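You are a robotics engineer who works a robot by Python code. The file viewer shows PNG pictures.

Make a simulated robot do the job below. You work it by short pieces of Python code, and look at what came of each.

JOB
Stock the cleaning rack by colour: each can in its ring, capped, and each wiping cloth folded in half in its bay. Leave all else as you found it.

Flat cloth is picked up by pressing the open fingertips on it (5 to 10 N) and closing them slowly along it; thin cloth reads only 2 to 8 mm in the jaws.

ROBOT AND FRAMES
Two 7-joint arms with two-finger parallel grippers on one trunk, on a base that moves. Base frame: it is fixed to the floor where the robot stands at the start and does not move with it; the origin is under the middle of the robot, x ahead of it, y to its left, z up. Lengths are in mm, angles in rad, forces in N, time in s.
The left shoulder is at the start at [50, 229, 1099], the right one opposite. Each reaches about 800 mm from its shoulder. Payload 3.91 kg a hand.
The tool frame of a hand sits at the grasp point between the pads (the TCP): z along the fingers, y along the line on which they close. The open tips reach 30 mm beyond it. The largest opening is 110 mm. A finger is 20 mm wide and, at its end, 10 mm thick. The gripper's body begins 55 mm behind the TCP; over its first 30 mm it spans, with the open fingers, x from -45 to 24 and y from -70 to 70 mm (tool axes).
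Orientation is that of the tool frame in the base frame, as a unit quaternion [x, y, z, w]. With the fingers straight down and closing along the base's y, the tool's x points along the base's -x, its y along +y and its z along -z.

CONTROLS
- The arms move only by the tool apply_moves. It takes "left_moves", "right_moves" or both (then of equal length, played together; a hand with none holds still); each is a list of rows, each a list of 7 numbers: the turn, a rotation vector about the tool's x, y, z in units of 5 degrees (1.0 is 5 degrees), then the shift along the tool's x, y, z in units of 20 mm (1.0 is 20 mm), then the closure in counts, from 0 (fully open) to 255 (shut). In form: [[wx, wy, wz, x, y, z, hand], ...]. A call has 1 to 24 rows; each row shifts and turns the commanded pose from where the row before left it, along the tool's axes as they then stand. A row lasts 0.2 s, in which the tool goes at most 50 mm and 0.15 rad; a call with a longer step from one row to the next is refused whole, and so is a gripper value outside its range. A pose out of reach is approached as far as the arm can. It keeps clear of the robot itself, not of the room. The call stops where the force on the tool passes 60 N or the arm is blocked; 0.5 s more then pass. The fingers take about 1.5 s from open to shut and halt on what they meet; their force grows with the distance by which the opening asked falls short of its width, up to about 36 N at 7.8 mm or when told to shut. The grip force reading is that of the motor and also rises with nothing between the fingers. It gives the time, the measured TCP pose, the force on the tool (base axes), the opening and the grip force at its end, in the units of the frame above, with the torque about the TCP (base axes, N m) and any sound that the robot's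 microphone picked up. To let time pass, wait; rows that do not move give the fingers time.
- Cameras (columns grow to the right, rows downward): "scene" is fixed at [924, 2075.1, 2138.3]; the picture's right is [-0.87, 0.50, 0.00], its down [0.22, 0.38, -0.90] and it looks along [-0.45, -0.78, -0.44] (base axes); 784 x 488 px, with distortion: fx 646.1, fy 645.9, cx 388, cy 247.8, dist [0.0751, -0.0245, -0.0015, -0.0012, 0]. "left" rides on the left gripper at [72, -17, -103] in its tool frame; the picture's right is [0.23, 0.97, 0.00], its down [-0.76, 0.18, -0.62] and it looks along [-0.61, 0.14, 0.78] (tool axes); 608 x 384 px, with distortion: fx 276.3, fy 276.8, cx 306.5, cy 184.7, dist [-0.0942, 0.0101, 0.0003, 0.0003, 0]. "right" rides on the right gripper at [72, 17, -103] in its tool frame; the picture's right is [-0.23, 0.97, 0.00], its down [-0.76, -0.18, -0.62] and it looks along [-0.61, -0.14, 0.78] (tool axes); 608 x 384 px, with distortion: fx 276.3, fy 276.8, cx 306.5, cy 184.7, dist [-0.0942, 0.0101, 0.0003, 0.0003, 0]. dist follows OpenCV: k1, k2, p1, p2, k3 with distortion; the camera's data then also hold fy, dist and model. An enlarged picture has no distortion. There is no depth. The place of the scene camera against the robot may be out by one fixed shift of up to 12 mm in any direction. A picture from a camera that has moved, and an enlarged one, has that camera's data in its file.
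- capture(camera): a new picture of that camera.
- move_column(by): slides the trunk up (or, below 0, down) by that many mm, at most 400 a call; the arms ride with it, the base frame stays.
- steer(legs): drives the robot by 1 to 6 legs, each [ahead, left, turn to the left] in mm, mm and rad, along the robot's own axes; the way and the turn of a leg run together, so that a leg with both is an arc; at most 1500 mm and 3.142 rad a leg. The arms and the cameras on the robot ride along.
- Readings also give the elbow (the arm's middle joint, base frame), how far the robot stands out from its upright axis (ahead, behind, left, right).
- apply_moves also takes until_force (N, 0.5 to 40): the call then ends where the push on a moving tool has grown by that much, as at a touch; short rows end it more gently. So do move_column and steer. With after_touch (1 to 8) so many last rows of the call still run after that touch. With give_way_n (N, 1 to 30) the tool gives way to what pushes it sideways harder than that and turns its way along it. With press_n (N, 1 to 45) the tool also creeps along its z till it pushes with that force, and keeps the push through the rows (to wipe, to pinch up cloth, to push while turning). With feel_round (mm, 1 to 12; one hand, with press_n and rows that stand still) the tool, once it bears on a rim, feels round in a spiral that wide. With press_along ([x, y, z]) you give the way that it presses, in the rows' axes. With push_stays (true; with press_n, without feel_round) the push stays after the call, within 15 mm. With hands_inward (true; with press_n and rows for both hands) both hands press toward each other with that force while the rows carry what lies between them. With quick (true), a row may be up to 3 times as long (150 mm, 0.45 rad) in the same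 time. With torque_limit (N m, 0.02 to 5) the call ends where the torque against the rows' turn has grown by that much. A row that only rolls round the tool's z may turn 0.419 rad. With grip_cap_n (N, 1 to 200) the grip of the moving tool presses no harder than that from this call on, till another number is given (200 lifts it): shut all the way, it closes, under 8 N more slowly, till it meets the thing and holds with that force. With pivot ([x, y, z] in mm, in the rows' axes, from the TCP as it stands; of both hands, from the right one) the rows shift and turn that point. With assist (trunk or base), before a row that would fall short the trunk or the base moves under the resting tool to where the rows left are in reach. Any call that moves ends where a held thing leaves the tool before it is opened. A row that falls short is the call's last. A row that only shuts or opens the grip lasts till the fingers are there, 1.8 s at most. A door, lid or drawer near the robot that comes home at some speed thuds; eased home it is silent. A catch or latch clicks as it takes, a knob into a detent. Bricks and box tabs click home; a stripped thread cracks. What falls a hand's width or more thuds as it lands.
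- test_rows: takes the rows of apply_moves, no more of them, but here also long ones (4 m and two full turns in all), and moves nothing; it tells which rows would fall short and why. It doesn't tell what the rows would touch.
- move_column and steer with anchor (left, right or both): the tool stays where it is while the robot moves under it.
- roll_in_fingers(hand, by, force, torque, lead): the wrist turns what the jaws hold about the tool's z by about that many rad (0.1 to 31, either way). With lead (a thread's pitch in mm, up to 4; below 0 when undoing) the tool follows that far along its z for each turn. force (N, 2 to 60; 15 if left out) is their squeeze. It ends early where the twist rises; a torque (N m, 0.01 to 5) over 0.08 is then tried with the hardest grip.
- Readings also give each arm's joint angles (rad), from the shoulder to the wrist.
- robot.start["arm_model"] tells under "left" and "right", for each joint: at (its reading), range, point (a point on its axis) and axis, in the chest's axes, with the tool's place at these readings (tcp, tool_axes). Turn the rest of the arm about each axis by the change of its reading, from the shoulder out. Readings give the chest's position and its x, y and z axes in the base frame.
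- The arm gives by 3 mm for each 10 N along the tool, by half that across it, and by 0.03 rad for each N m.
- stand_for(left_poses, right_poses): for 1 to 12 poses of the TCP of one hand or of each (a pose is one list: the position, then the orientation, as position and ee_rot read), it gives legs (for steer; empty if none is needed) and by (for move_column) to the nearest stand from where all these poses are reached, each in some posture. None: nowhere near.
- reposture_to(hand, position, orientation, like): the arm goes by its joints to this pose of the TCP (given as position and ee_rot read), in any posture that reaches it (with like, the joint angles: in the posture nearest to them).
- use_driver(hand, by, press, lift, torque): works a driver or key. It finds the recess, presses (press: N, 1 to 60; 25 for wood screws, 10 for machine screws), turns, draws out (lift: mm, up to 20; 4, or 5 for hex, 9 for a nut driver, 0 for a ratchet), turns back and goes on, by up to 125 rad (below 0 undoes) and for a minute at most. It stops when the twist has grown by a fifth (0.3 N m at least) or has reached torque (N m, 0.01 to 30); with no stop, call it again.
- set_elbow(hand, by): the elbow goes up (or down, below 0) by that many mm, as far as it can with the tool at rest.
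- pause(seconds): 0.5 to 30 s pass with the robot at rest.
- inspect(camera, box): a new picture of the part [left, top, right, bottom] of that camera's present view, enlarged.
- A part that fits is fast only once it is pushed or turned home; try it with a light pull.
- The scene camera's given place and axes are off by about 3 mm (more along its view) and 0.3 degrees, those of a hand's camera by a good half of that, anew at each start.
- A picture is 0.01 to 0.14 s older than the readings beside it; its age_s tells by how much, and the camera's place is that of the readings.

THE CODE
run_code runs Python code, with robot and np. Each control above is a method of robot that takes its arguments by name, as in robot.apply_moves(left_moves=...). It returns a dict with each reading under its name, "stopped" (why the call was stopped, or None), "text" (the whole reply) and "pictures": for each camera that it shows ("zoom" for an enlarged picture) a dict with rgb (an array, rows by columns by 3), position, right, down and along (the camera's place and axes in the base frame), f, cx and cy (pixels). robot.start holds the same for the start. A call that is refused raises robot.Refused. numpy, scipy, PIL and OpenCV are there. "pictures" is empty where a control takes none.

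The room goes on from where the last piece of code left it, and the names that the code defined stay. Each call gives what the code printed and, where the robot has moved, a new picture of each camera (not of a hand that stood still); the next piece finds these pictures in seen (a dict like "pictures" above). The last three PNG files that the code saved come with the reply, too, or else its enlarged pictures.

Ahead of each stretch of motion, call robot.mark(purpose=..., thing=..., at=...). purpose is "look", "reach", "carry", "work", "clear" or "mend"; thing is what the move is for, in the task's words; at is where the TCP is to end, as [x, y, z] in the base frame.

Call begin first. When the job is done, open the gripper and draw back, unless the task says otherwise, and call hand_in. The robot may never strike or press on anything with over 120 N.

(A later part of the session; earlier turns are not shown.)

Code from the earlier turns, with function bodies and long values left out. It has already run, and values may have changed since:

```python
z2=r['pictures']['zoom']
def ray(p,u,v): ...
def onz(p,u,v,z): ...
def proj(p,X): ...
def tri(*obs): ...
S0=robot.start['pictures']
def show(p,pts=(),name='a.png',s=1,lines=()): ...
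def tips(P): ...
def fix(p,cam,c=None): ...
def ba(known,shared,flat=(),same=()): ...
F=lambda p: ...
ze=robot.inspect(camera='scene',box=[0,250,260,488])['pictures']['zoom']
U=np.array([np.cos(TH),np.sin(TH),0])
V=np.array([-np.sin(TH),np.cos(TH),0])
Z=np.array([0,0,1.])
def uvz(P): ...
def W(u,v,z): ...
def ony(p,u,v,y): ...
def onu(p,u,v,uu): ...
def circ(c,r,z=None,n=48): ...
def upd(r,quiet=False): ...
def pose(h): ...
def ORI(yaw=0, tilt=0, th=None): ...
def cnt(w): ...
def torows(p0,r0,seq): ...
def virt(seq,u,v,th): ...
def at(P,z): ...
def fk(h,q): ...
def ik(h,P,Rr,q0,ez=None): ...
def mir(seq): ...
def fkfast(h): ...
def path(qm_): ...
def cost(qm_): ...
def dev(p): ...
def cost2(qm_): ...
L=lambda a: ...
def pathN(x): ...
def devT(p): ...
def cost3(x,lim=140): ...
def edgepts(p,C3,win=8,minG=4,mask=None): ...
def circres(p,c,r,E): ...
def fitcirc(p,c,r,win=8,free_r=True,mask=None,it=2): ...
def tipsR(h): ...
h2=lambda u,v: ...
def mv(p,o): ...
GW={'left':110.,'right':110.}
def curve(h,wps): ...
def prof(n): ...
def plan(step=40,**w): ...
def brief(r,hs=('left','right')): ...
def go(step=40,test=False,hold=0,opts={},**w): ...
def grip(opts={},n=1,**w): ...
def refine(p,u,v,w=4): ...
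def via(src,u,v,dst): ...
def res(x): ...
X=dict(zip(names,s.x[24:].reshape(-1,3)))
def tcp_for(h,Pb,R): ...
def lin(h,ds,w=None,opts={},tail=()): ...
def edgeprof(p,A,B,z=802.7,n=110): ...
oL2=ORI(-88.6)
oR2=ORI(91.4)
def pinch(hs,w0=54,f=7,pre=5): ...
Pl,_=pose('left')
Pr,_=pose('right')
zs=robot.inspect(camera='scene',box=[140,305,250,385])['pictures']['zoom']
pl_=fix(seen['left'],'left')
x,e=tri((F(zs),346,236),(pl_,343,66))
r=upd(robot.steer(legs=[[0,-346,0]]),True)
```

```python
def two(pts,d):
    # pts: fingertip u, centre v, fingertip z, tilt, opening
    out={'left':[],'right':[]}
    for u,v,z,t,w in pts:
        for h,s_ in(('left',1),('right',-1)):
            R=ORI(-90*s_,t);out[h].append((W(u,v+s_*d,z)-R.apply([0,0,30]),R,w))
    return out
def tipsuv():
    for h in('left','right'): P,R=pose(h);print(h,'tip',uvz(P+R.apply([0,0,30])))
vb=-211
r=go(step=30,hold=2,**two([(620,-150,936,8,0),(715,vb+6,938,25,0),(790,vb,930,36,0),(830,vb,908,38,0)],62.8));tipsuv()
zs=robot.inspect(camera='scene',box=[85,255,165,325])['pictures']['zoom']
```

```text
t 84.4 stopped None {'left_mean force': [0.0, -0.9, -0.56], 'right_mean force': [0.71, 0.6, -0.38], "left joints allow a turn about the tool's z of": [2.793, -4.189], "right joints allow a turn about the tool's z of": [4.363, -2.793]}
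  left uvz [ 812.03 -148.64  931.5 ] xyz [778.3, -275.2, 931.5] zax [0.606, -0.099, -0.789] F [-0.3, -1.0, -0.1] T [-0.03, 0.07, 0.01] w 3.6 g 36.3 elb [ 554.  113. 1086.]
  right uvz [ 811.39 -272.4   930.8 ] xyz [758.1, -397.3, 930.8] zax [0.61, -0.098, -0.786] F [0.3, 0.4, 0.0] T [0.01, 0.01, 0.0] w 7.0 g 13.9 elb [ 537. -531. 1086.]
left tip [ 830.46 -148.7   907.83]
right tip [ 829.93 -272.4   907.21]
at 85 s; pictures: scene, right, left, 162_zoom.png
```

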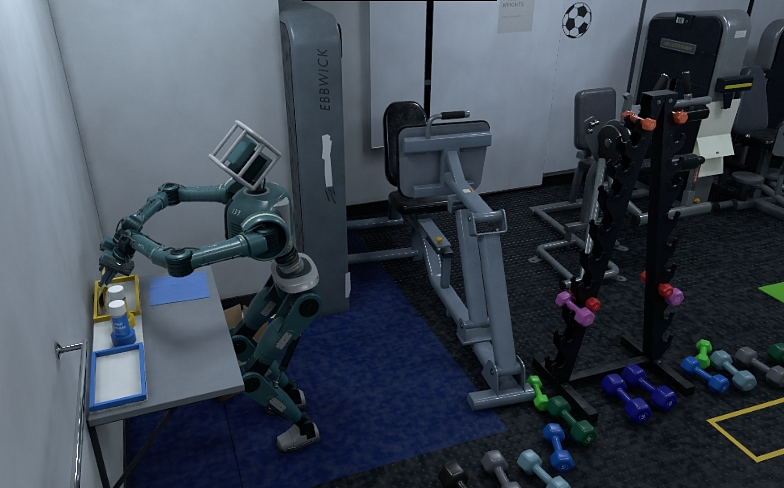

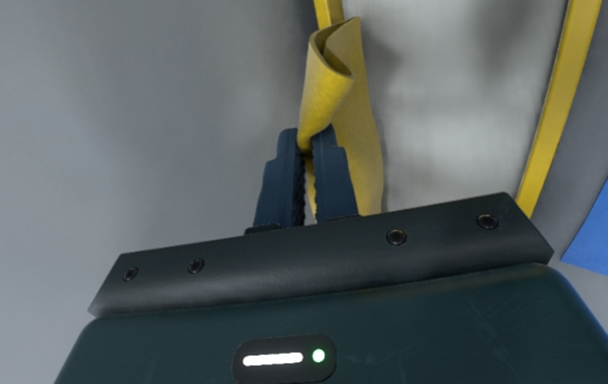

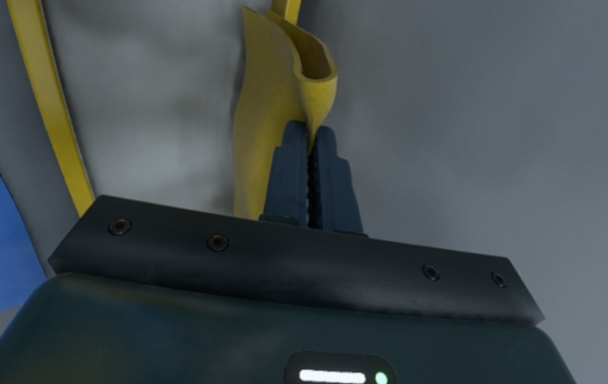

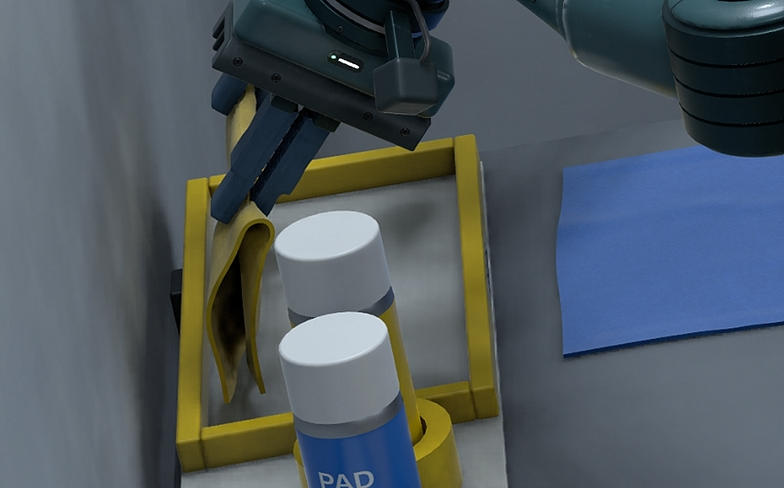

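```python
def onv(p,u,v,vv):
    o,d=ray(p,u,v); return uvz(o+d*(vv-o@V)/(d@V))
pl_=fix(seen['left'],'left');pr_=fix(seen['right'],'right')
print('far corner',onv(F(zs),227,403,-104),'near corner',onv(F(zs),263,393,-104),'belly',onv(F(zs),208,315,-104),'fold',onv(F(zs),268,222,-104))
x,e=tri((F(zs),263,393),(pl_,244,6));print(uvz(x),e)
print('near edge L',[uvz(onz(pl_,*q,818)) for q in[(244,6),(244,70),(233,130),(234,200)]])
print('near edge R',[uvz(onz(pr_,*q,818)) for q in[(358,16),(368,100),(382,170)]])
print('bay far wall inner top',uvz(onz(pl_,287,5,823.8)),uvz(onz(pr_,327,5,823.8)),'near',uvz(onz(pl_,60,100,823.8)),uvz(onz(pr_,548,100,823.8)))
zl_=robot.inspect(camera='left',box=[170,0,400,145])['pictures']['zoom'];zr_=robot.inspect(camera='right',box=[220,0,450,145])['pictures']['zoom']
```

```text
far corner [ 847.65 -104.    819.43] near corner [ 829.35 -104.    821.68] belly [ 847.14 -104.    874.13] fold [ 808.95 -104.    923.12]
[ 829.71 -101.9   823.29] [0.6981294097058418, 0.6981294097057155]
near edge L [array([ 833.31, -102.81,  818.  ]), array([ 838.57, -145.3 ,  818.  ]), array([ 833.96, -195.38,  818.  ]), array([ 841.16, -278.13,  818.  ])]
near edge R [array([ 838.75, -317.93,  818.  ]), array([ 838.41, -255.91,  818.  ]), array([ 831.01, -187.14,  818.  ])]
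bay far wall inner top [862.53 -97.55 823.8 ] [ 858.55 -328.41  823.8 ] near [ 724.4  -155.57  823.8 ] [ 721.69 -269.59  823.8 ]
at 85 s; pictures: 164_zoom.png, 165_zoom.png
```

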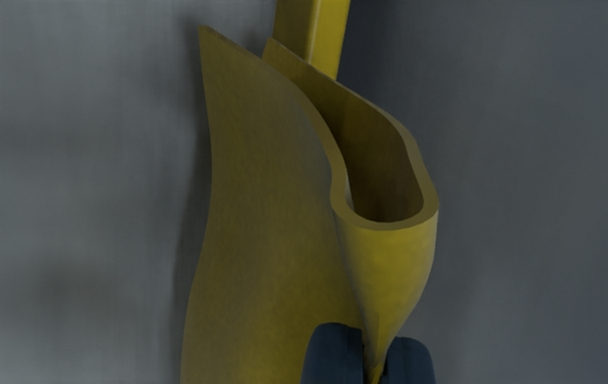

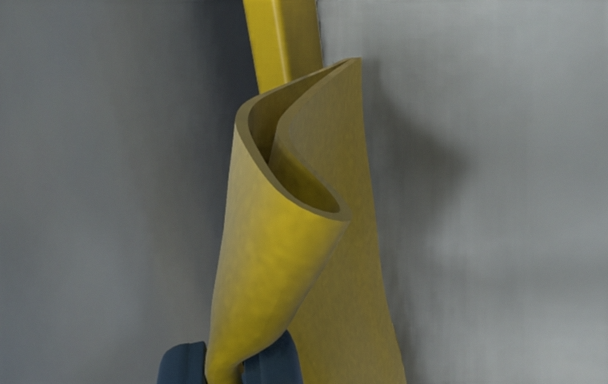

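```python
robot.mark(purpose='work',thing='yellow wiping cloth (lay folded in its bay)',at=L(W(744,-149,852)))
r=go(step=11,hold=1,**two([(837,vb,901,38,0),(832,vb,895,38,0),(815,vb,890,38,0),(800,vb,880,39,0),(785,vb,862,40,0),(772,vb,843,40,0),(763,vb,830,40,0)],62));tipsuv()
zs=robot.inspect(camera='scene',box=[85,255,165,325])['pictures']['zoom']
```

```text
t 87.7 stopped None {"left joints allow a turn about the tool's z of": [3.491, -4.014], "right joints allow a turn about the tool's z of": [4.189, -3.491]}
  left uvz [ 742.45 -148.65  853.6 ] xyz [709.6, -264.2, 853.6] zax [0.632, -0.104, -0.768] F [0.1, -0.9, -0.5] T [-0.02, 0.05, -0.01] w 3.6 g 36.0 elb [ 545.  138. 1045.]
  right uvz [ 742.71 -274.79  855.3 ] xyz [689.9, -388.8, 855.3] zax [0.63, -0.1, -0.77] F [-0.3, 1.2, -0.3] T [0.02, 0.01, 0.02] w 6.4 g 10.6 elb [ 518. -554. 1046.]
left tip [ 761.66 -148.72  830.55]
right tip [ 761.84 -274.75  832.19]
at 88 s; pictures: scene, right, left, 168_zoom.png
```

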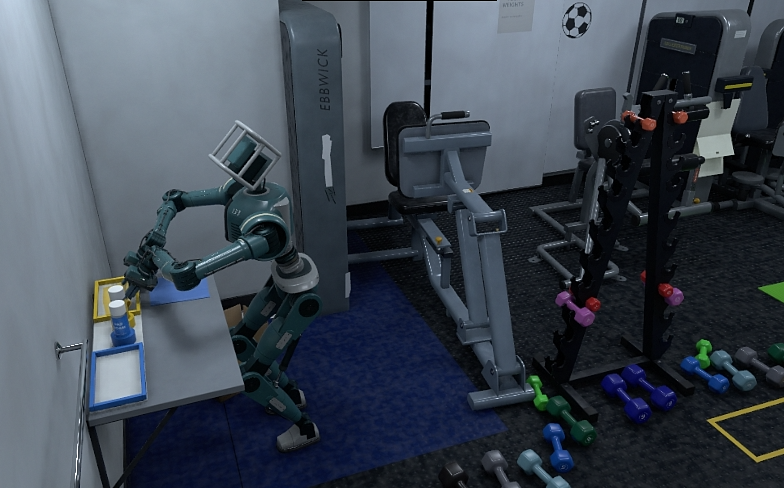

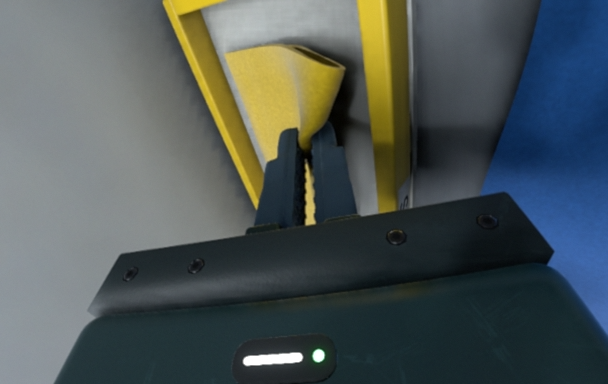

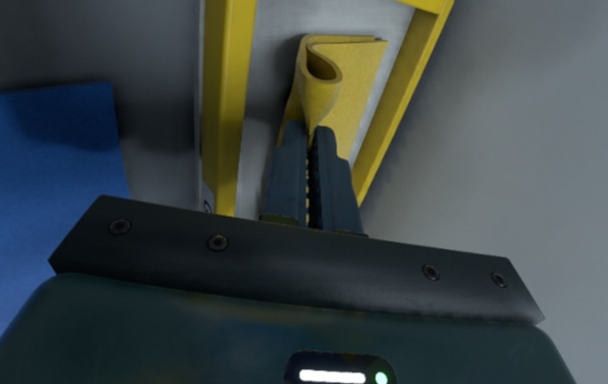

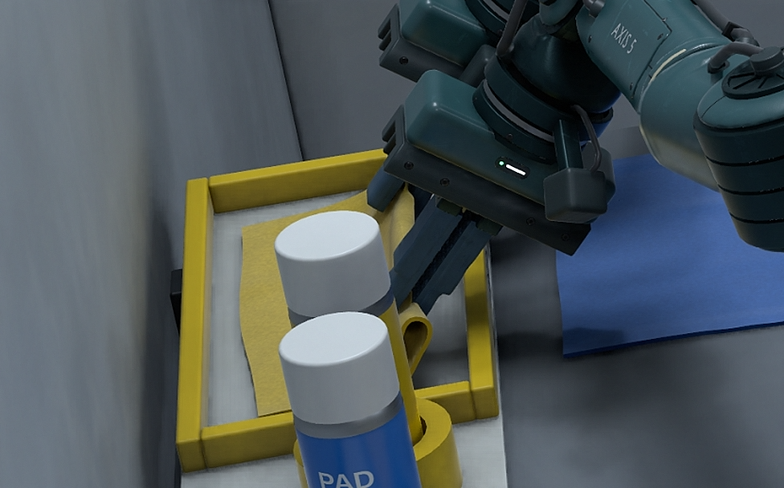

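```python
pl_=fix(seen['left'],'left');pr_=fix(seen['right'],'right')
print('edges',uvz(onz(F(zs),257,415,811)),uvz(onz(F(zs),242,227,811)),uvz(onz(pl_,388,41,811)),uvz(onz(pl_,376,36,808)),uvz(onz(pr_,224,53,811)))
print('fold',onv(F(zs),428,322,-104),onv(F(zs),412,372,-104))
robot.mark(purpose='clear',thing='yellow wiping cloth',at=L(W(700,-149,905)))
r=grip(left=19,right=19)
r=go(step=18,**two([(748,vb,845,40,22),(722,vb,880,36,30)],63));tipsuv()
zs=robot.inspect(camera='scene',box=[85,255,165,325])['pictures']['zoom']
```

```text
edges [ 834.22 -100.47  811.  ] [ 843.39 -315.18  811.  ] [834.48 -98.66 811.  ] [824.19 -97.31 808.  ] [ 841.33 -316.98  811.  ]
fold [ 742.04 -104.    847.43] [ 754.89 -104.    818.62]
t 88.3 stopped None {'left_mean force': [-0.03, -0.73, -0.4], 'right_mean force': [0.06, 0.65, 0.11], "left joints allow a turn about the tool's z of": [3.491, -4.014], "right joints allow a turn about the tool's z of": [4.189, -3.491]}
  left uvz [ 742.54 -148.53  853.6 ] xyz [709.7, -264.1, 853.6] zax [0.633, -0.103, -0.767] F [0.9, -0.5, -0.6] T [0.03, 0.02, 0.0] w 19.3 g 0.2 elb [ 545.  138. 1045.]
  right uvz [ 742.67 -273.28  853.2 ] xyz [690.1, -387.3, 853.2] zax [0.636, -0.1, -0.765] F [0.3, -0.2, -0.3] T [0.01, 0.0, 0.0] w 18.9 g 0.2 elb [ 523. -555. 1043.]
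t 90.1 stopped None {"left joints allow a turn about the tool's z of": [3.491, -4.189], "right joints allow a turn about the tool's z of": [4.363, -3.316]}
  left uvz [ 705.14 -148.34  905.1 ] xyz [672.8, -258.0, 905.1] zax [0.583, -0.089, -0.807] F [-0.7, -0.1, -0.3] T [0.0, -0.02, 0.01] w 30.3 g 0.0 elb [ 541.  147. 1075.]
  right uvz [ 706.35 -274.14  904.5 ] xyz [654.1, -382.4, 904.5] zax [0.578, -0.096, -0.81] F [-0.5, 0.4, -0.4] T [0.0, 0.0, -0.04] w 30.5 g 0.1 elb [ 519. -564. 1075.]
left tip [ 722.84 -148.21  880.88]
right tip [ 723.93 -274.22  880.19]
at 90 s; pictures: scene, right, left, 173_zoom.png
```

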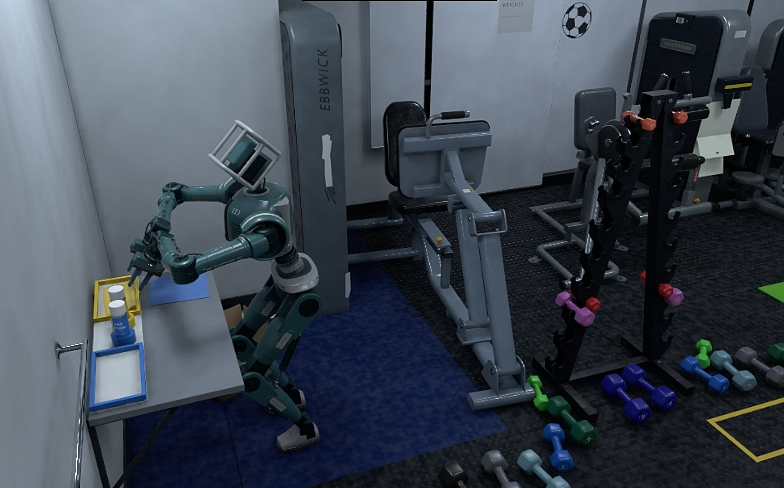

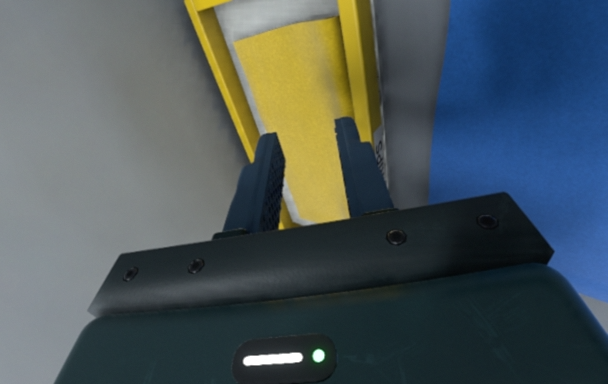

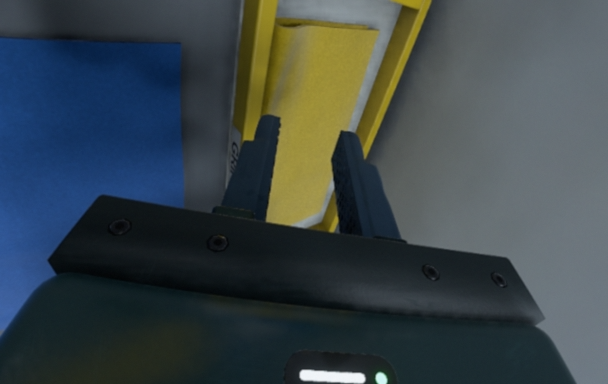

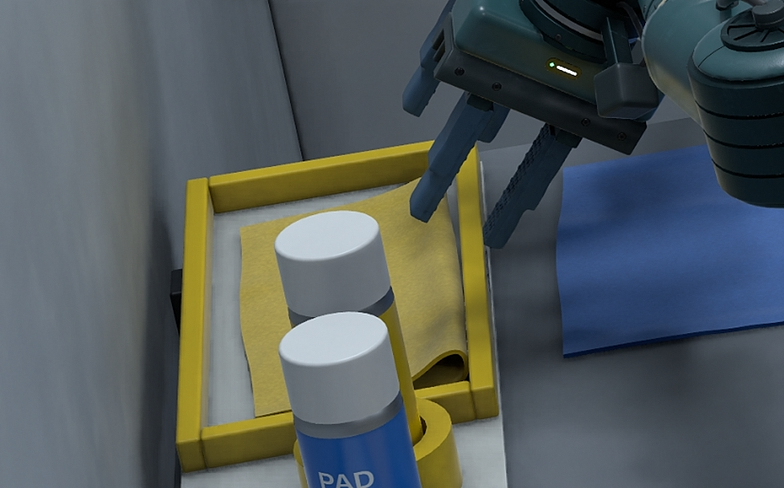

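```python
zl_=robot.inspect(camera='left',box=[240,0,420,114])['pictures']['zoom'];zr_=robot.inspect(camera='right',box=[200,0,380,114])['pictures']['zoom']
zs=robot.inspect(camera='scene',box=[95,295,150,325])['pictures']['zoom']
```

```text
at 90 s; pictures: 175_zoom.png, 176_zoom.png, 177_zoom.png
```

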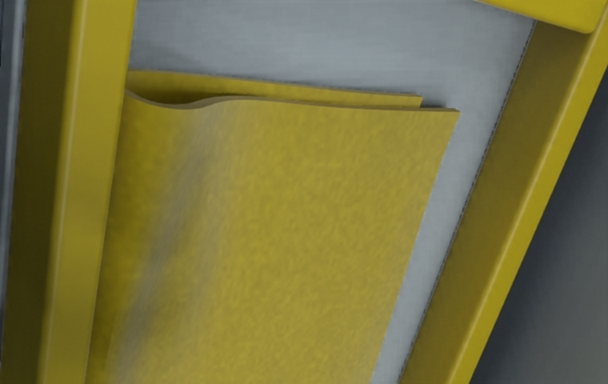

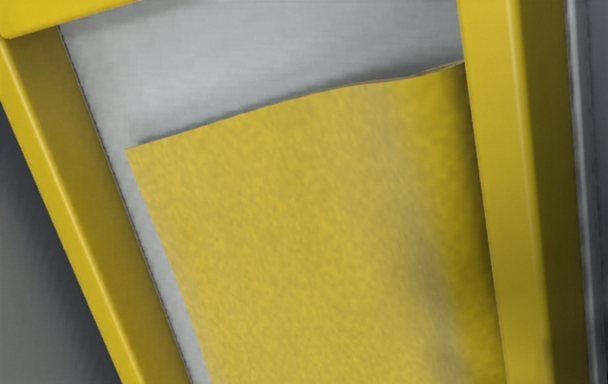

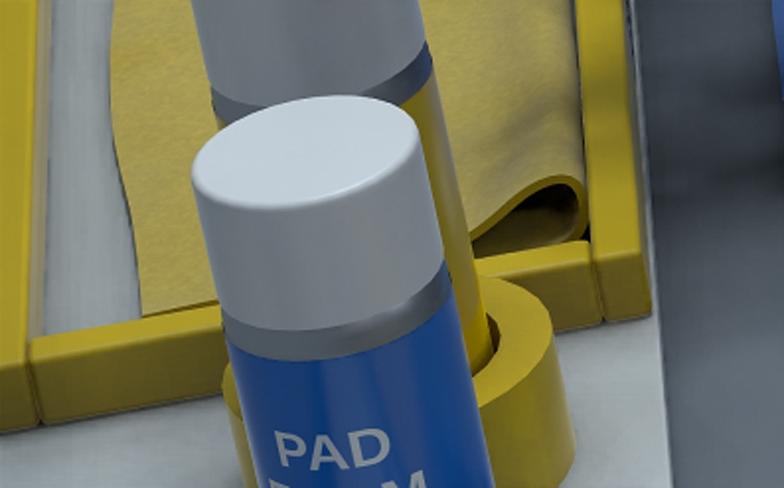

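```python
oL3=ORI(-92.7);oR3=ORI(87.3)
robot.mark(purpose='reach',thing='blue wiping cloth',at=L(W(572.5,-163,832)))
r=go(left=[(W(610,-160,895),ORI(-92,8),54),(W(572.5,-163,862),oL3,54)],right=[(W(605,-286,895),ORI(88,8),54),(W(566.5,-289,862),oR3,54)],hold=1)
for h,nm,ns in(('left','a.png',('Bnh','Bfh')),('right','b.png',('Bnl','Bfl'))):
    p=robot.capture(camera=h)['pictures'][h];globals()['pb_'+h]=p;q=fix(p,h)
    show(q,[X[n] for n in('Bnl','Bnh','Bfh','Bfl')],nm,1.5)
zs=robot.inspect(camera='scene',box=[85,268,160,325])['pictures']['zoom'];show(zs,name='c.png')
```

```text
t 91.9 stopped None {"left joints allow a turn about the tool's z of": [2.793, -3.142], "right joints allow a turn about the tool's z of": [3.142, -2.793]}
  left uvz [ 572.1  -162.46  861.1 ] xyz [539.2, -250.9, 861.1] zax [0.0, 0.0, -1.0] F [0.1, -0.2, 0.0] T [0.03, -0.03, 0.03] w 53.4 g 0.1 elb [ 543.  139. 1042.]
  right uvz [ 563.83 -288.56  862.2 ] xyz [511.1, -374.1, 862.2] zax [-0.003, 0.003, -1.0] F [0.0, 0.3, 0.3] T [0.0, -0.03, 0.03] w 54.3 g 0.0 elb [ 504. -582. 1054.]
at 92 s; pictures: scene, right, left, a.png, b.png, c.png
```

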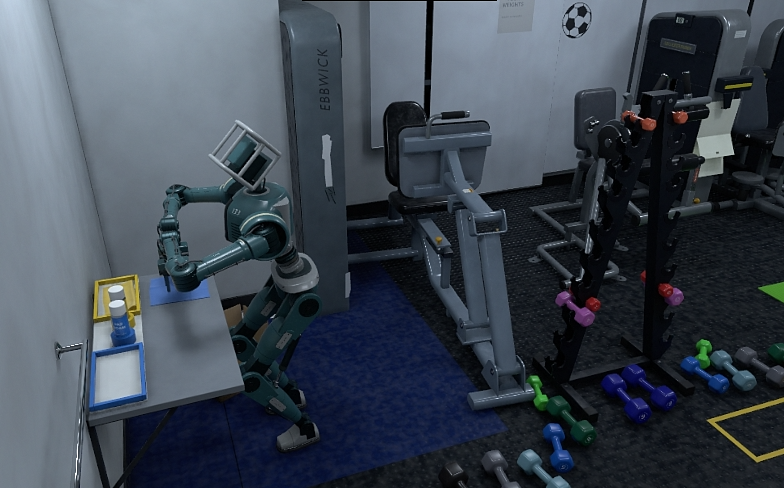

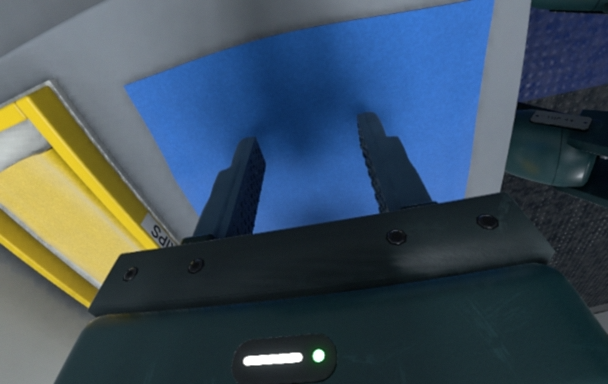

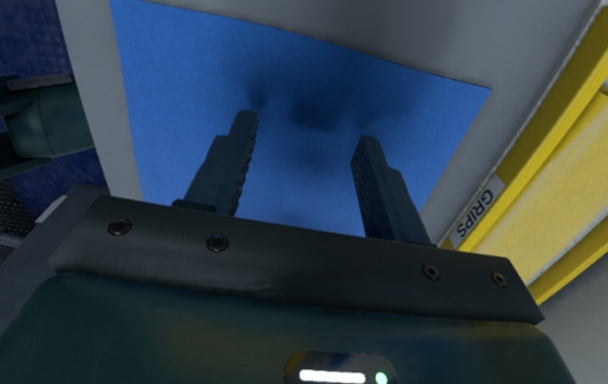

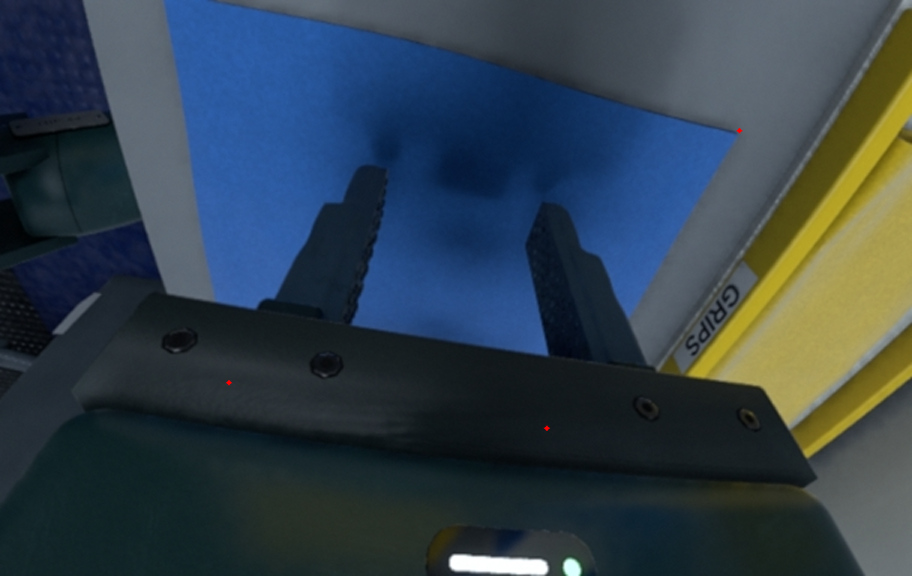

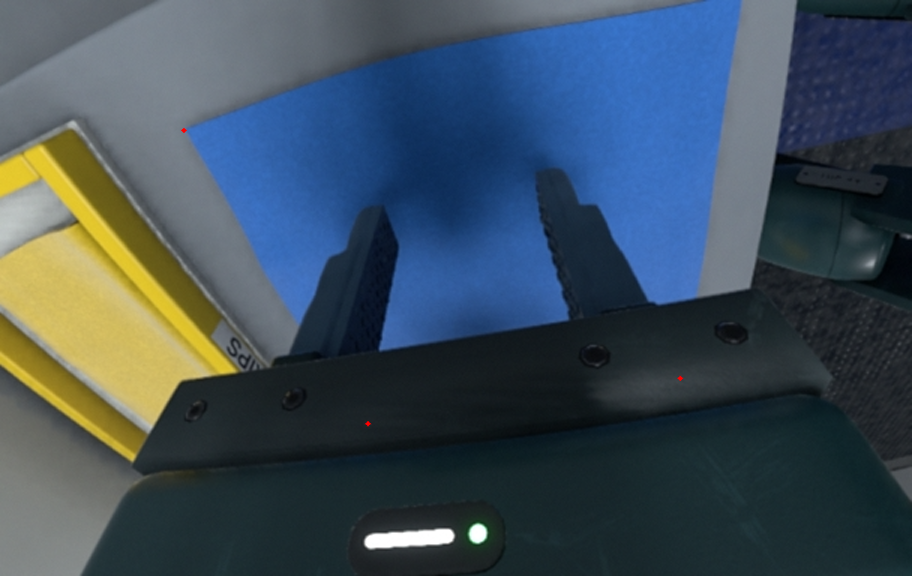

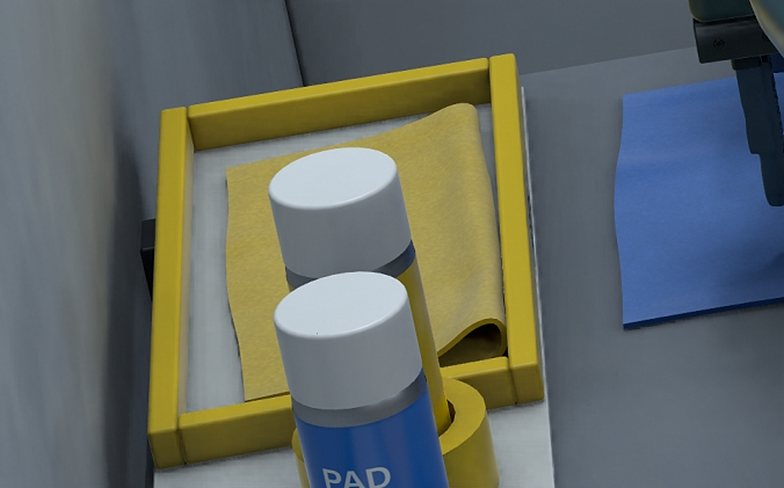

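```python
r=go(step=20,left=[(W(571.8,-163,834.5),oL3,54)],right=[(W(565,-289,834.5),oR3,54)])
robot.mark(purpose='work',thing='blue wiping cloth',at=L(W(572,-163,832)))
r=pinch(['left','right'],pre=4)
zs=robot.inspect(camera='scene',box=[135,255,225,315])['pictures']['zoom']
```

```text
t 92.8 stopped None {"left joints allow a turn about the tool's z of": [2.967, -3.142], "right joints allow a turn about the tool's z of": [3.142, -2.967]}
  left uvz [ 571.   -163.85  834.1 ] xyz [537.9, -252.1, 834.1] zax [-0.003, -0.003, -1.0] F [0.9, -0.4, 0.1] T [0.0, -0.01, -0.02] w 53.4 g 0.1 elb [ 539.  139. 1026.]
  right uvz [ 566.17 -287.98  833.4 ] xyz [513.5, -373.9, 833.4] zax [0.007, -0.005, -1.0] F [-1.0, 0.2, -0.4] T [-0.01, 0.0, -0.02] w 54.3 g 0.1 elb [ 504. -580. 1041.]
t 101.7 stopped None {'left_mean force': [-0.83, -0.02, 6.81], 'right_mean force': [-0.51, -0.44, 6.57], "left joints allow a turn about the tool's z of": [2.967, -3.316], "right joints allow a turn about the tool's z of": [3.142, -2.967]}
  left uvz [ 570.15 -163.59  832.6 ] xyz [537.1, -251.7, 832.6] zax [0.0, -0.01, -1.0] F [-1.2, 2.2, 9.0] T [0.06, 0.02, 0.01] w 7.5 g 14.9 elb [ 539.  138. 1025.]
  right uvz [ 564.51 -288.96  831.9 ] xyz [511.7, -374.6, 831.9] zax [0.008, -0.004, -1.0] F [-1.0, -1.2, 5.4] T [-0.06, 0.01, 0.02] w 7.5 g 15.3 elb [ 502. -582. 1039.]
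at 102 s; pictures: scene, right, left, 187_zoom.png
```

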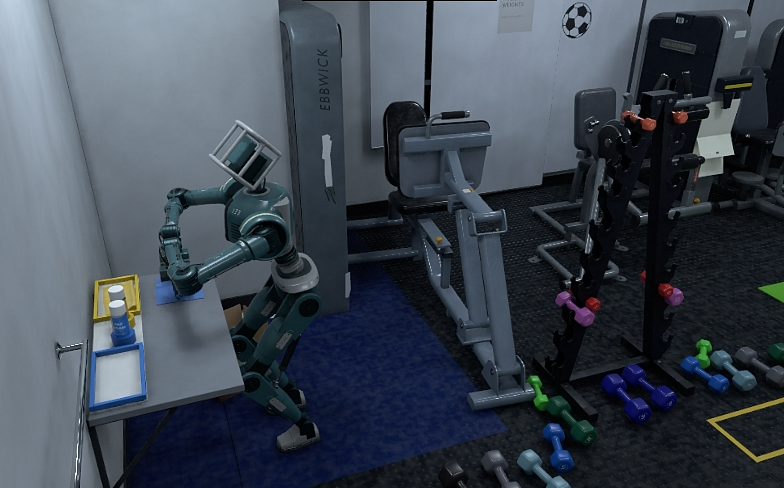

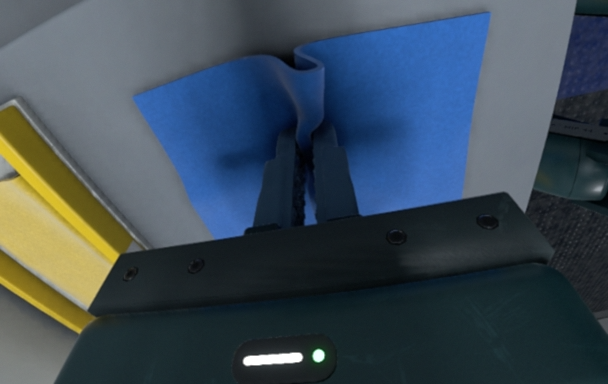

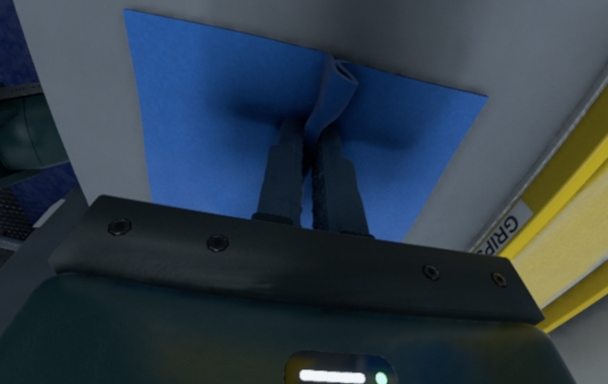

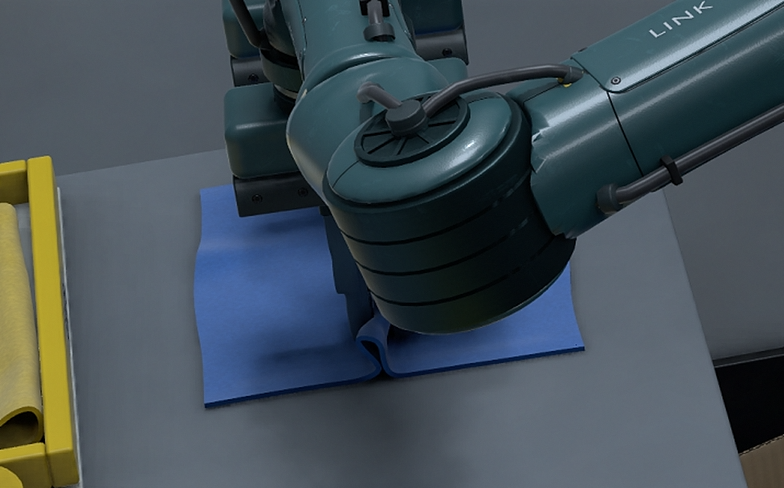

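```python
robot.mark(purpose='work',thing='blue wiping cloth (fold)',at=L(W(572,-146,962)))
Pl,_=pose('left');Pr,_=pose('right')
r=go(step=25,left=[(Pl+Z*50,oL3,0),(Pl+Z*100,oL3,0),(Pl+Z*134+U*3+V*16,ORI(-90),0)],right=[(Pr+Z*50,oR3,0),(Pr+Z*100,oR3,0),(Pr+Z*135+U*8+V*16,ORI(90),0)],hold=1)
zs=robot.inspect(camera='scene',box=[135,245,225,315])['pictures']['zoom']
zrail=robot.inspect(camera='scene',box=[45,325,115,385])['pictures']['zoom']
for uu in(885,892,900):
    m=uvz(onu(F(ze),143,203,uu));print(m,'rail end',uvz(onz(F(ze),197,188,m[2])))
```

```text
t 103.9 stopped None {"left joints allow a turn about the tool's z of": [2.967, -2.967], "right joints allow a turn about the tool's z of": [3.142, -2.793]}
  left uvz [ 574.6 -149.   961.3] xyz [543.8, -238.0, 961.3] zax [-0.001, 0.004, -1.0] F [0.7, -0.1, -0.4] T [-0.01, 0.03, 0.0] w 7.3 g 14.3 elb [ 546.  140. 1095.]
  right uvz [ 573.63 -272.61  965.  ] xyz [523.3, -359.9, 965.0] zax [-0.004, 0.002, -1.0] F [-0.2, 0.0, 0.1] T [0.01, 0.03, -0.03] w 7.1 g 13.2 elb [ 520. -563. 1101.]
[ 885.    581.9  1127.62] rail end [ 821.93  570.27 1127.62]
[ 892.    544.15 1103.95] rail end [ 827.45  532.25 1103.95]
[ 900.   501.  1076.9] rail end [ 833.76  488.79 1076.9 ]
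at 104 s; pictures: scene, right, left, 191_zoom.png, 192_zoom.png
```

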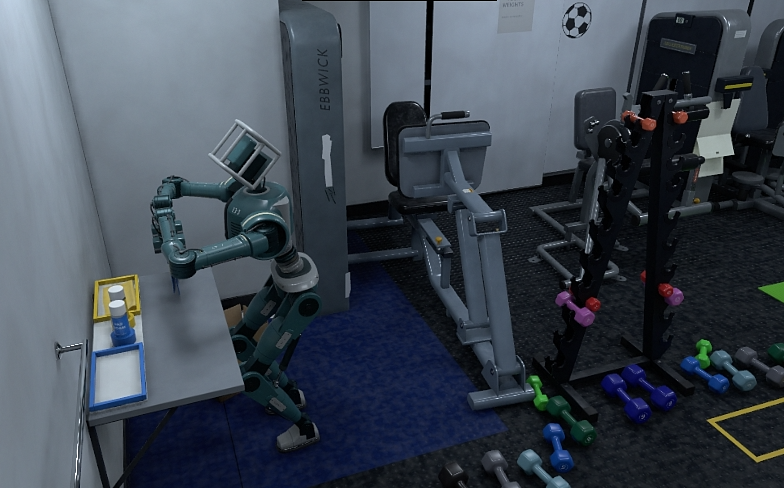

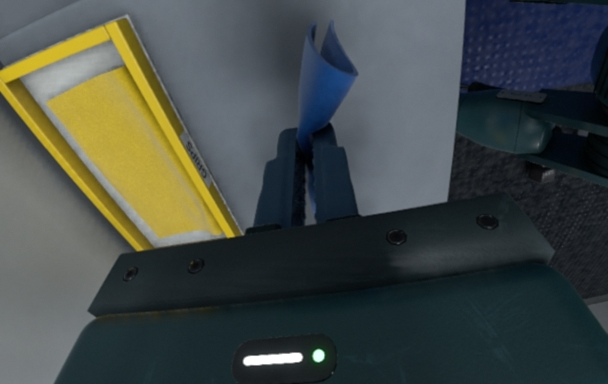

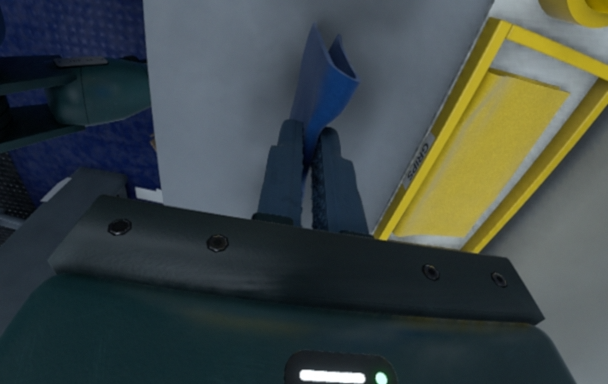

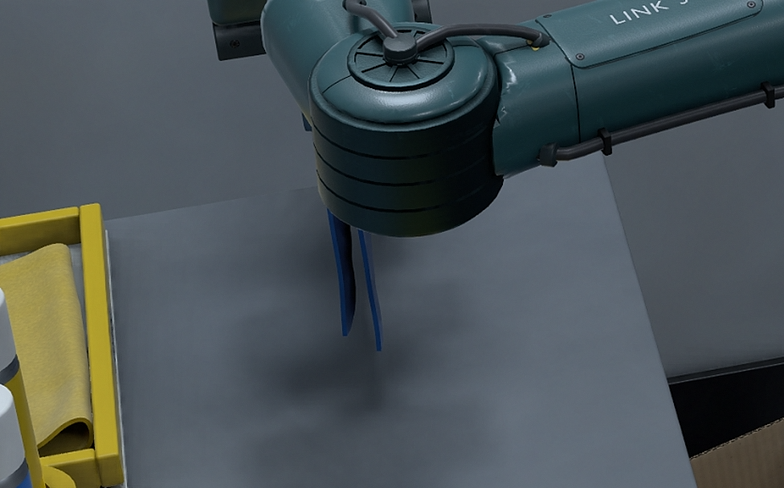

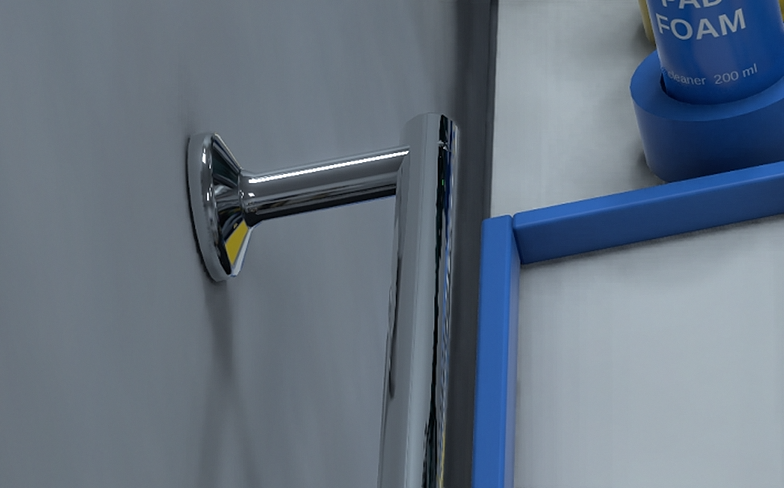

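```python
print('basket',uvz(onz(fix(S0['left'],'left'),480,152,0)),uvz(onz(fix(S0['left'],'left'),488,195,350)))
vb=299.5
robot.mark(purpose='carry',thing='blue wiping cloth',at=L(W(815,vb+62,933)))
r=upd(robot.steer(legs=[[0,450,0]]),True);brief(r);print(uvz(r['chest position']))
if not r['stopped']:
    r=go(step=30,hold=2,**two([(630,vb-18,938,10,0),(715,vb,941,25,0),(790,vb,933,36,0),(833,vb,911,38,0)],62.6));tipsuv()
    zs=robot.inspect(camera='scene',box=[70,310,180,415])['pictures']['zoom']
```

```text
basket [ 701.84 1393.07    0.  ] [ 743.08 1244.81  350.  ]
t 108.9 stopped None {}
  left uvz [575.57 300.82 961.2 ] xyz [615.9, 206.0, 961.2] zax [0.002, 0.004, -1.0] F [0.5, 0.8, -0.5] T [-0.02, -0.01, -0.01] w 7.3 g 13.9 elb [ 551.  596. 1099.]
  right uvz [573.29 177.2  963.7 ] xyz [594.1, 84.3, 963.7] zax [-0.002, -0.001, -1.0] F [-0.3, 0.1, -0.4] T [0.0, 0.0, -0.01] w 7.1 g 14.3 elb [ 519. -116. 1105.]
[ 201.72  272.63 1099.4 ]
t 112.1 stopped None {'left_mean force': [0.18, -1.08, -0.06], 'right_mean force': [0.46, 0.83, -0.62], "left joints allow a turn about the tool's z of": [2.793, -4.363], "right joints allow a turn about the tool's z of": [4.189, -2.793]}
  left uvz [814.8 360.1 936.1] xyz [861.5, 226.7, 936.1] zax [0.606, -0.096, -0.79] F [0.7, -1.0, -0.3] T [0.0, -0.02, -0.03] w 7.2 g 13.9 elb [ 539.  617. 1077.]
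  right uvz [814.44 235.27 935.9 ] xyz [841.4, 103.5, 935.9] zax [0.604, -0.095, -0.792] F [0.5, 1.5, -0.3] T [-0.02, -0.01, 0.01] w 7.2 g 14.3 elb [ 555.  -27. 1091.]
left tip [833.21 360.14 912.41]
right tip [832.77 235.32 912.15]
at 112 s; pictures: scene, right, left, 197_zoom.png
```

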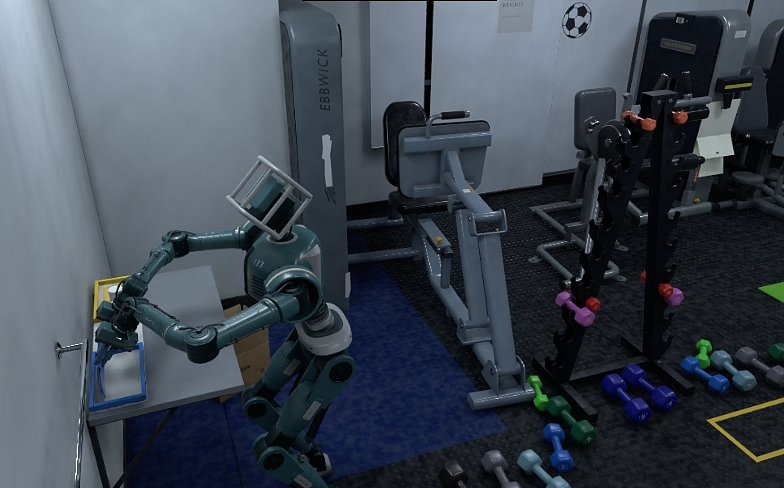

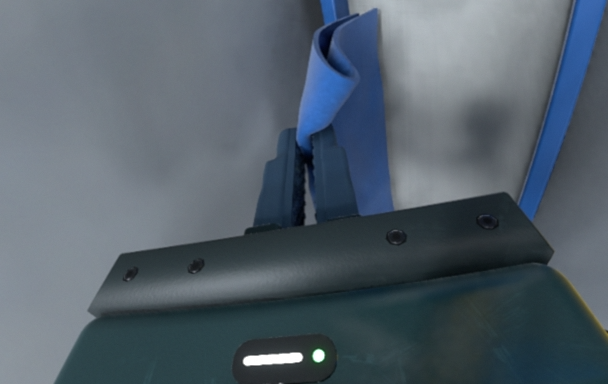

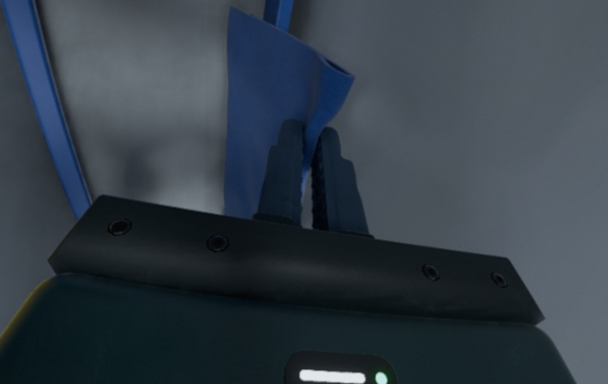

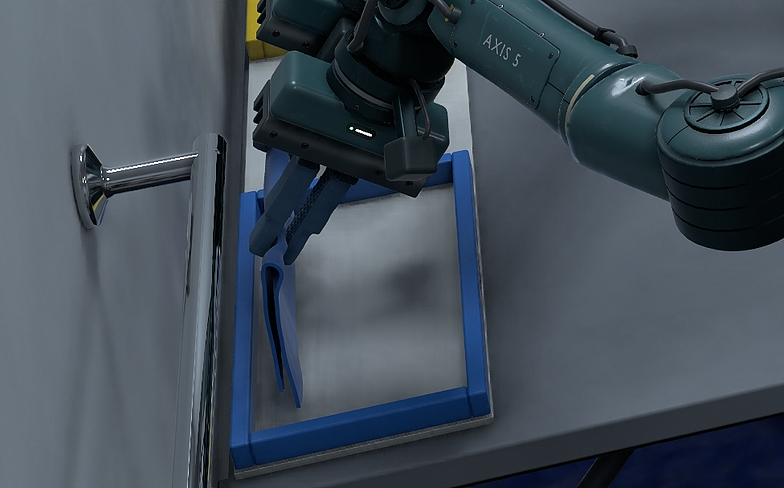

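```python
pl_=fix(seen['left'],'left');pr_=fix(seen['right'],'right')
x,e=tri((F(zs),299,407),(pl_,230,6));print('near corner',uvz(x),e,'far',onv(F(zs),283,392,uvz(x)[1]))
print('R corners',uvz(onz(pr_,377,8,815)),uvz(onz(pr_,356,14,822)))
robot.mark(purpose='work',thing='blue wiping cloth (lay folded in its bay)',at=L(W(751,vb+62,853)))
r=go(step=11,hold=1,**two([(840,vb,905,38,0),(848,vb,902,38,0),(842,vb,897,38,0),(824,vb,892,38,0),(808,vb,882,39,0),(793,vb,863,40,0),(780,vb,844,41,0),(770,vb,830,42,0)],62.2));tipsuv()
zs=robot.inspect(camera='scene',box=[80,335,170,415])['pictures']['zoom']
```

```text
near corner [831.08 405.09 813.46] [0.3490653949359835, 0.34906539493593064] far [838.62 405.09 828.33]
R corners [831.97 188.9  815.  ] [844.52 189.98 822.  ]
t 116.1 stopped None {"left joints allow a turn about the tool's z of": [3.491, -4.189], "right joints allow a turn about the tool's z of": [4.014, -3.491]}
  left uvz [749.89 361.35 850.6 ] xyz [797.6, 238.2, 850.6] zax [0.664, -0.105, -0.74] F [-0.1, 0.3, 0.4] T [-0.04, 0.03, 0.0] w 7.3 g 13.8 elb [ 519.  645. 1035.]
  right uvz [751.48 238.25 850.8 ] xyz [779.7, 116.4, 850.8] zax [0.662, -0.103, -0.743] F [-0.3, -0.8, 0.2] T [0.0, 0.01, 0.04] w 7.2 g 14.7 elb [ 544.  -48. 1048.]
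left tip [770.06 361.39 828.39]
right tip [771.57 238.35 828.52]
at 116 s; pictures: scene, right, left, 201_zoom.png
```

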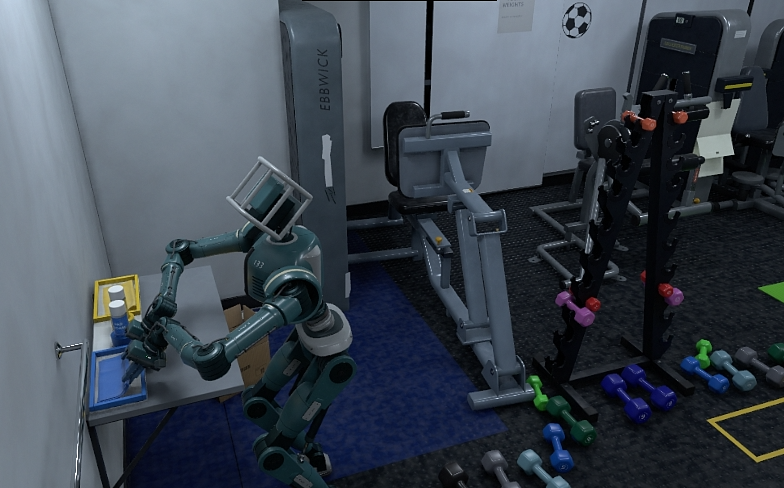

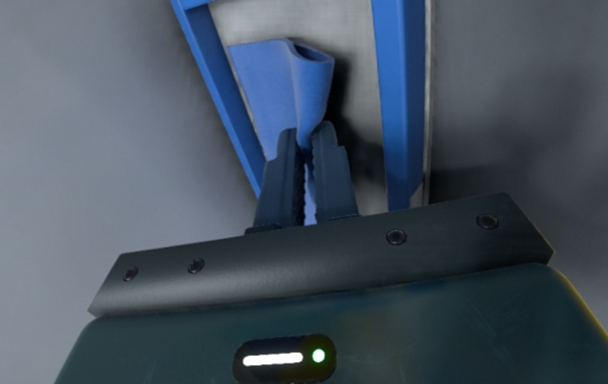

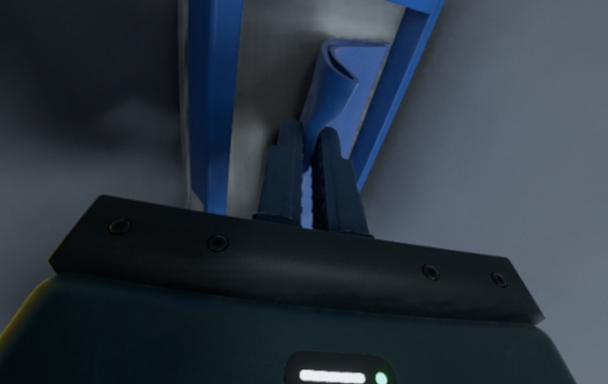

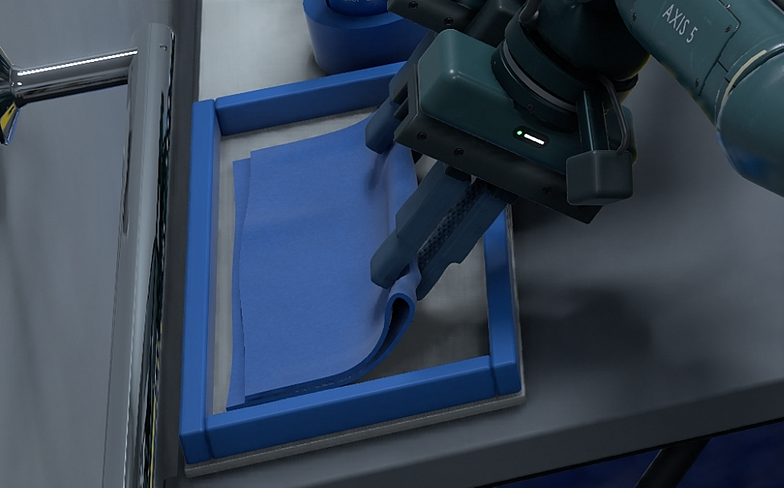

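```python
robot.mark(purpose='clear',thing='blue wiping cloth',at=L(W(560,vb+75,960)))
r=grip(left=19,right=19)
w=two([(757,vb,835,42,22),(742,vb,850,41,26),(712,vb,885,35,45),(575,vb,935,8,100)],63)
for h,s_ in(('left',1),('right',-1)): w[h][-1]=(w[h][-1][0]+V*14*s_,)+w[h][-1][1:]
r=go(step=22,hold=2,**w);tipsuv()
zs=robot.inspect(camera='scene',box=[80,335,170,415])['pictures']['zoom']
zs_=robot.inspect(camera='scene',box=[85,268,165,350])['pictures']['zoom']
zl_=robot.inspect(camera='left',box=[370,0,608,260])['pictures']['zoom']
```

```text
t 116.7 stopped None {'left_mean force': [0.15, 0.12, 0.03], 'right_mean force': [-0.2, 0.12, -0.09], "left joints allow a turn about the tool's z of": [3.491, -4.189], "right joints allow a turn about the tool's z of": [4.014, -3.491]}
  left uvz [749.77 361.43 850.5 ] xyz [797.5, 238.3, 850.5] zax [0.664, -0.105, -0.74] F [-0.4, -0.2, 0.7] T [0.02, 0.01, 0.01] w 19.2 g 0.1 elb [ 519.  645. 1035.]
  right uvz [752.02 238.03 850.8 ] xyz [780.2, 116.1, 850.8] zax [0.662, -0.103, -0.743] F [1.1, 0.4, 0.5] T [0.0, 0.04, -0.01] w 19.0 g 0.1 elb [ 544.  -48. 1048.]
t 120.0 stopped None {'left_mean force': [-0.09, 0.09, -0.27], 'right_mean force': [-0.1, 0.01, 0.05], "left joints allow a turn about the tool's z of": [2.793, -2.967], "right joints allow a turn about the tool's z of": [2.967, -2.967]}
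  left uvz [572.04 379.14 966.2 ] xyz [624.8, 283.9, 966.2] zax [0.138, -0.027, -0.99] F [-0.5, 1.4, 0.8] T [0.01, -0.02, -0.02] w 98.1 g 0.1 elb [ 510.  670. 1098.]
  right uvz [568.4 222.9 964.4] xyz [596.5, 130.2, 964.4] zax [0.141, -0.021, -0.99] F [-1.1, 0.3, 0.5] T [0.0, 0.01, 0.0] w 98.7 g 0.1 elb [ 538.  -74. 1101.]
left tip [576.25 379.01 936.5 ]
right tip [572.68 222.95 934.71]
at 120 s; pictures: scene, right, left, 206_zoom.png, 207_zoom.png, 208_zoom.png
```

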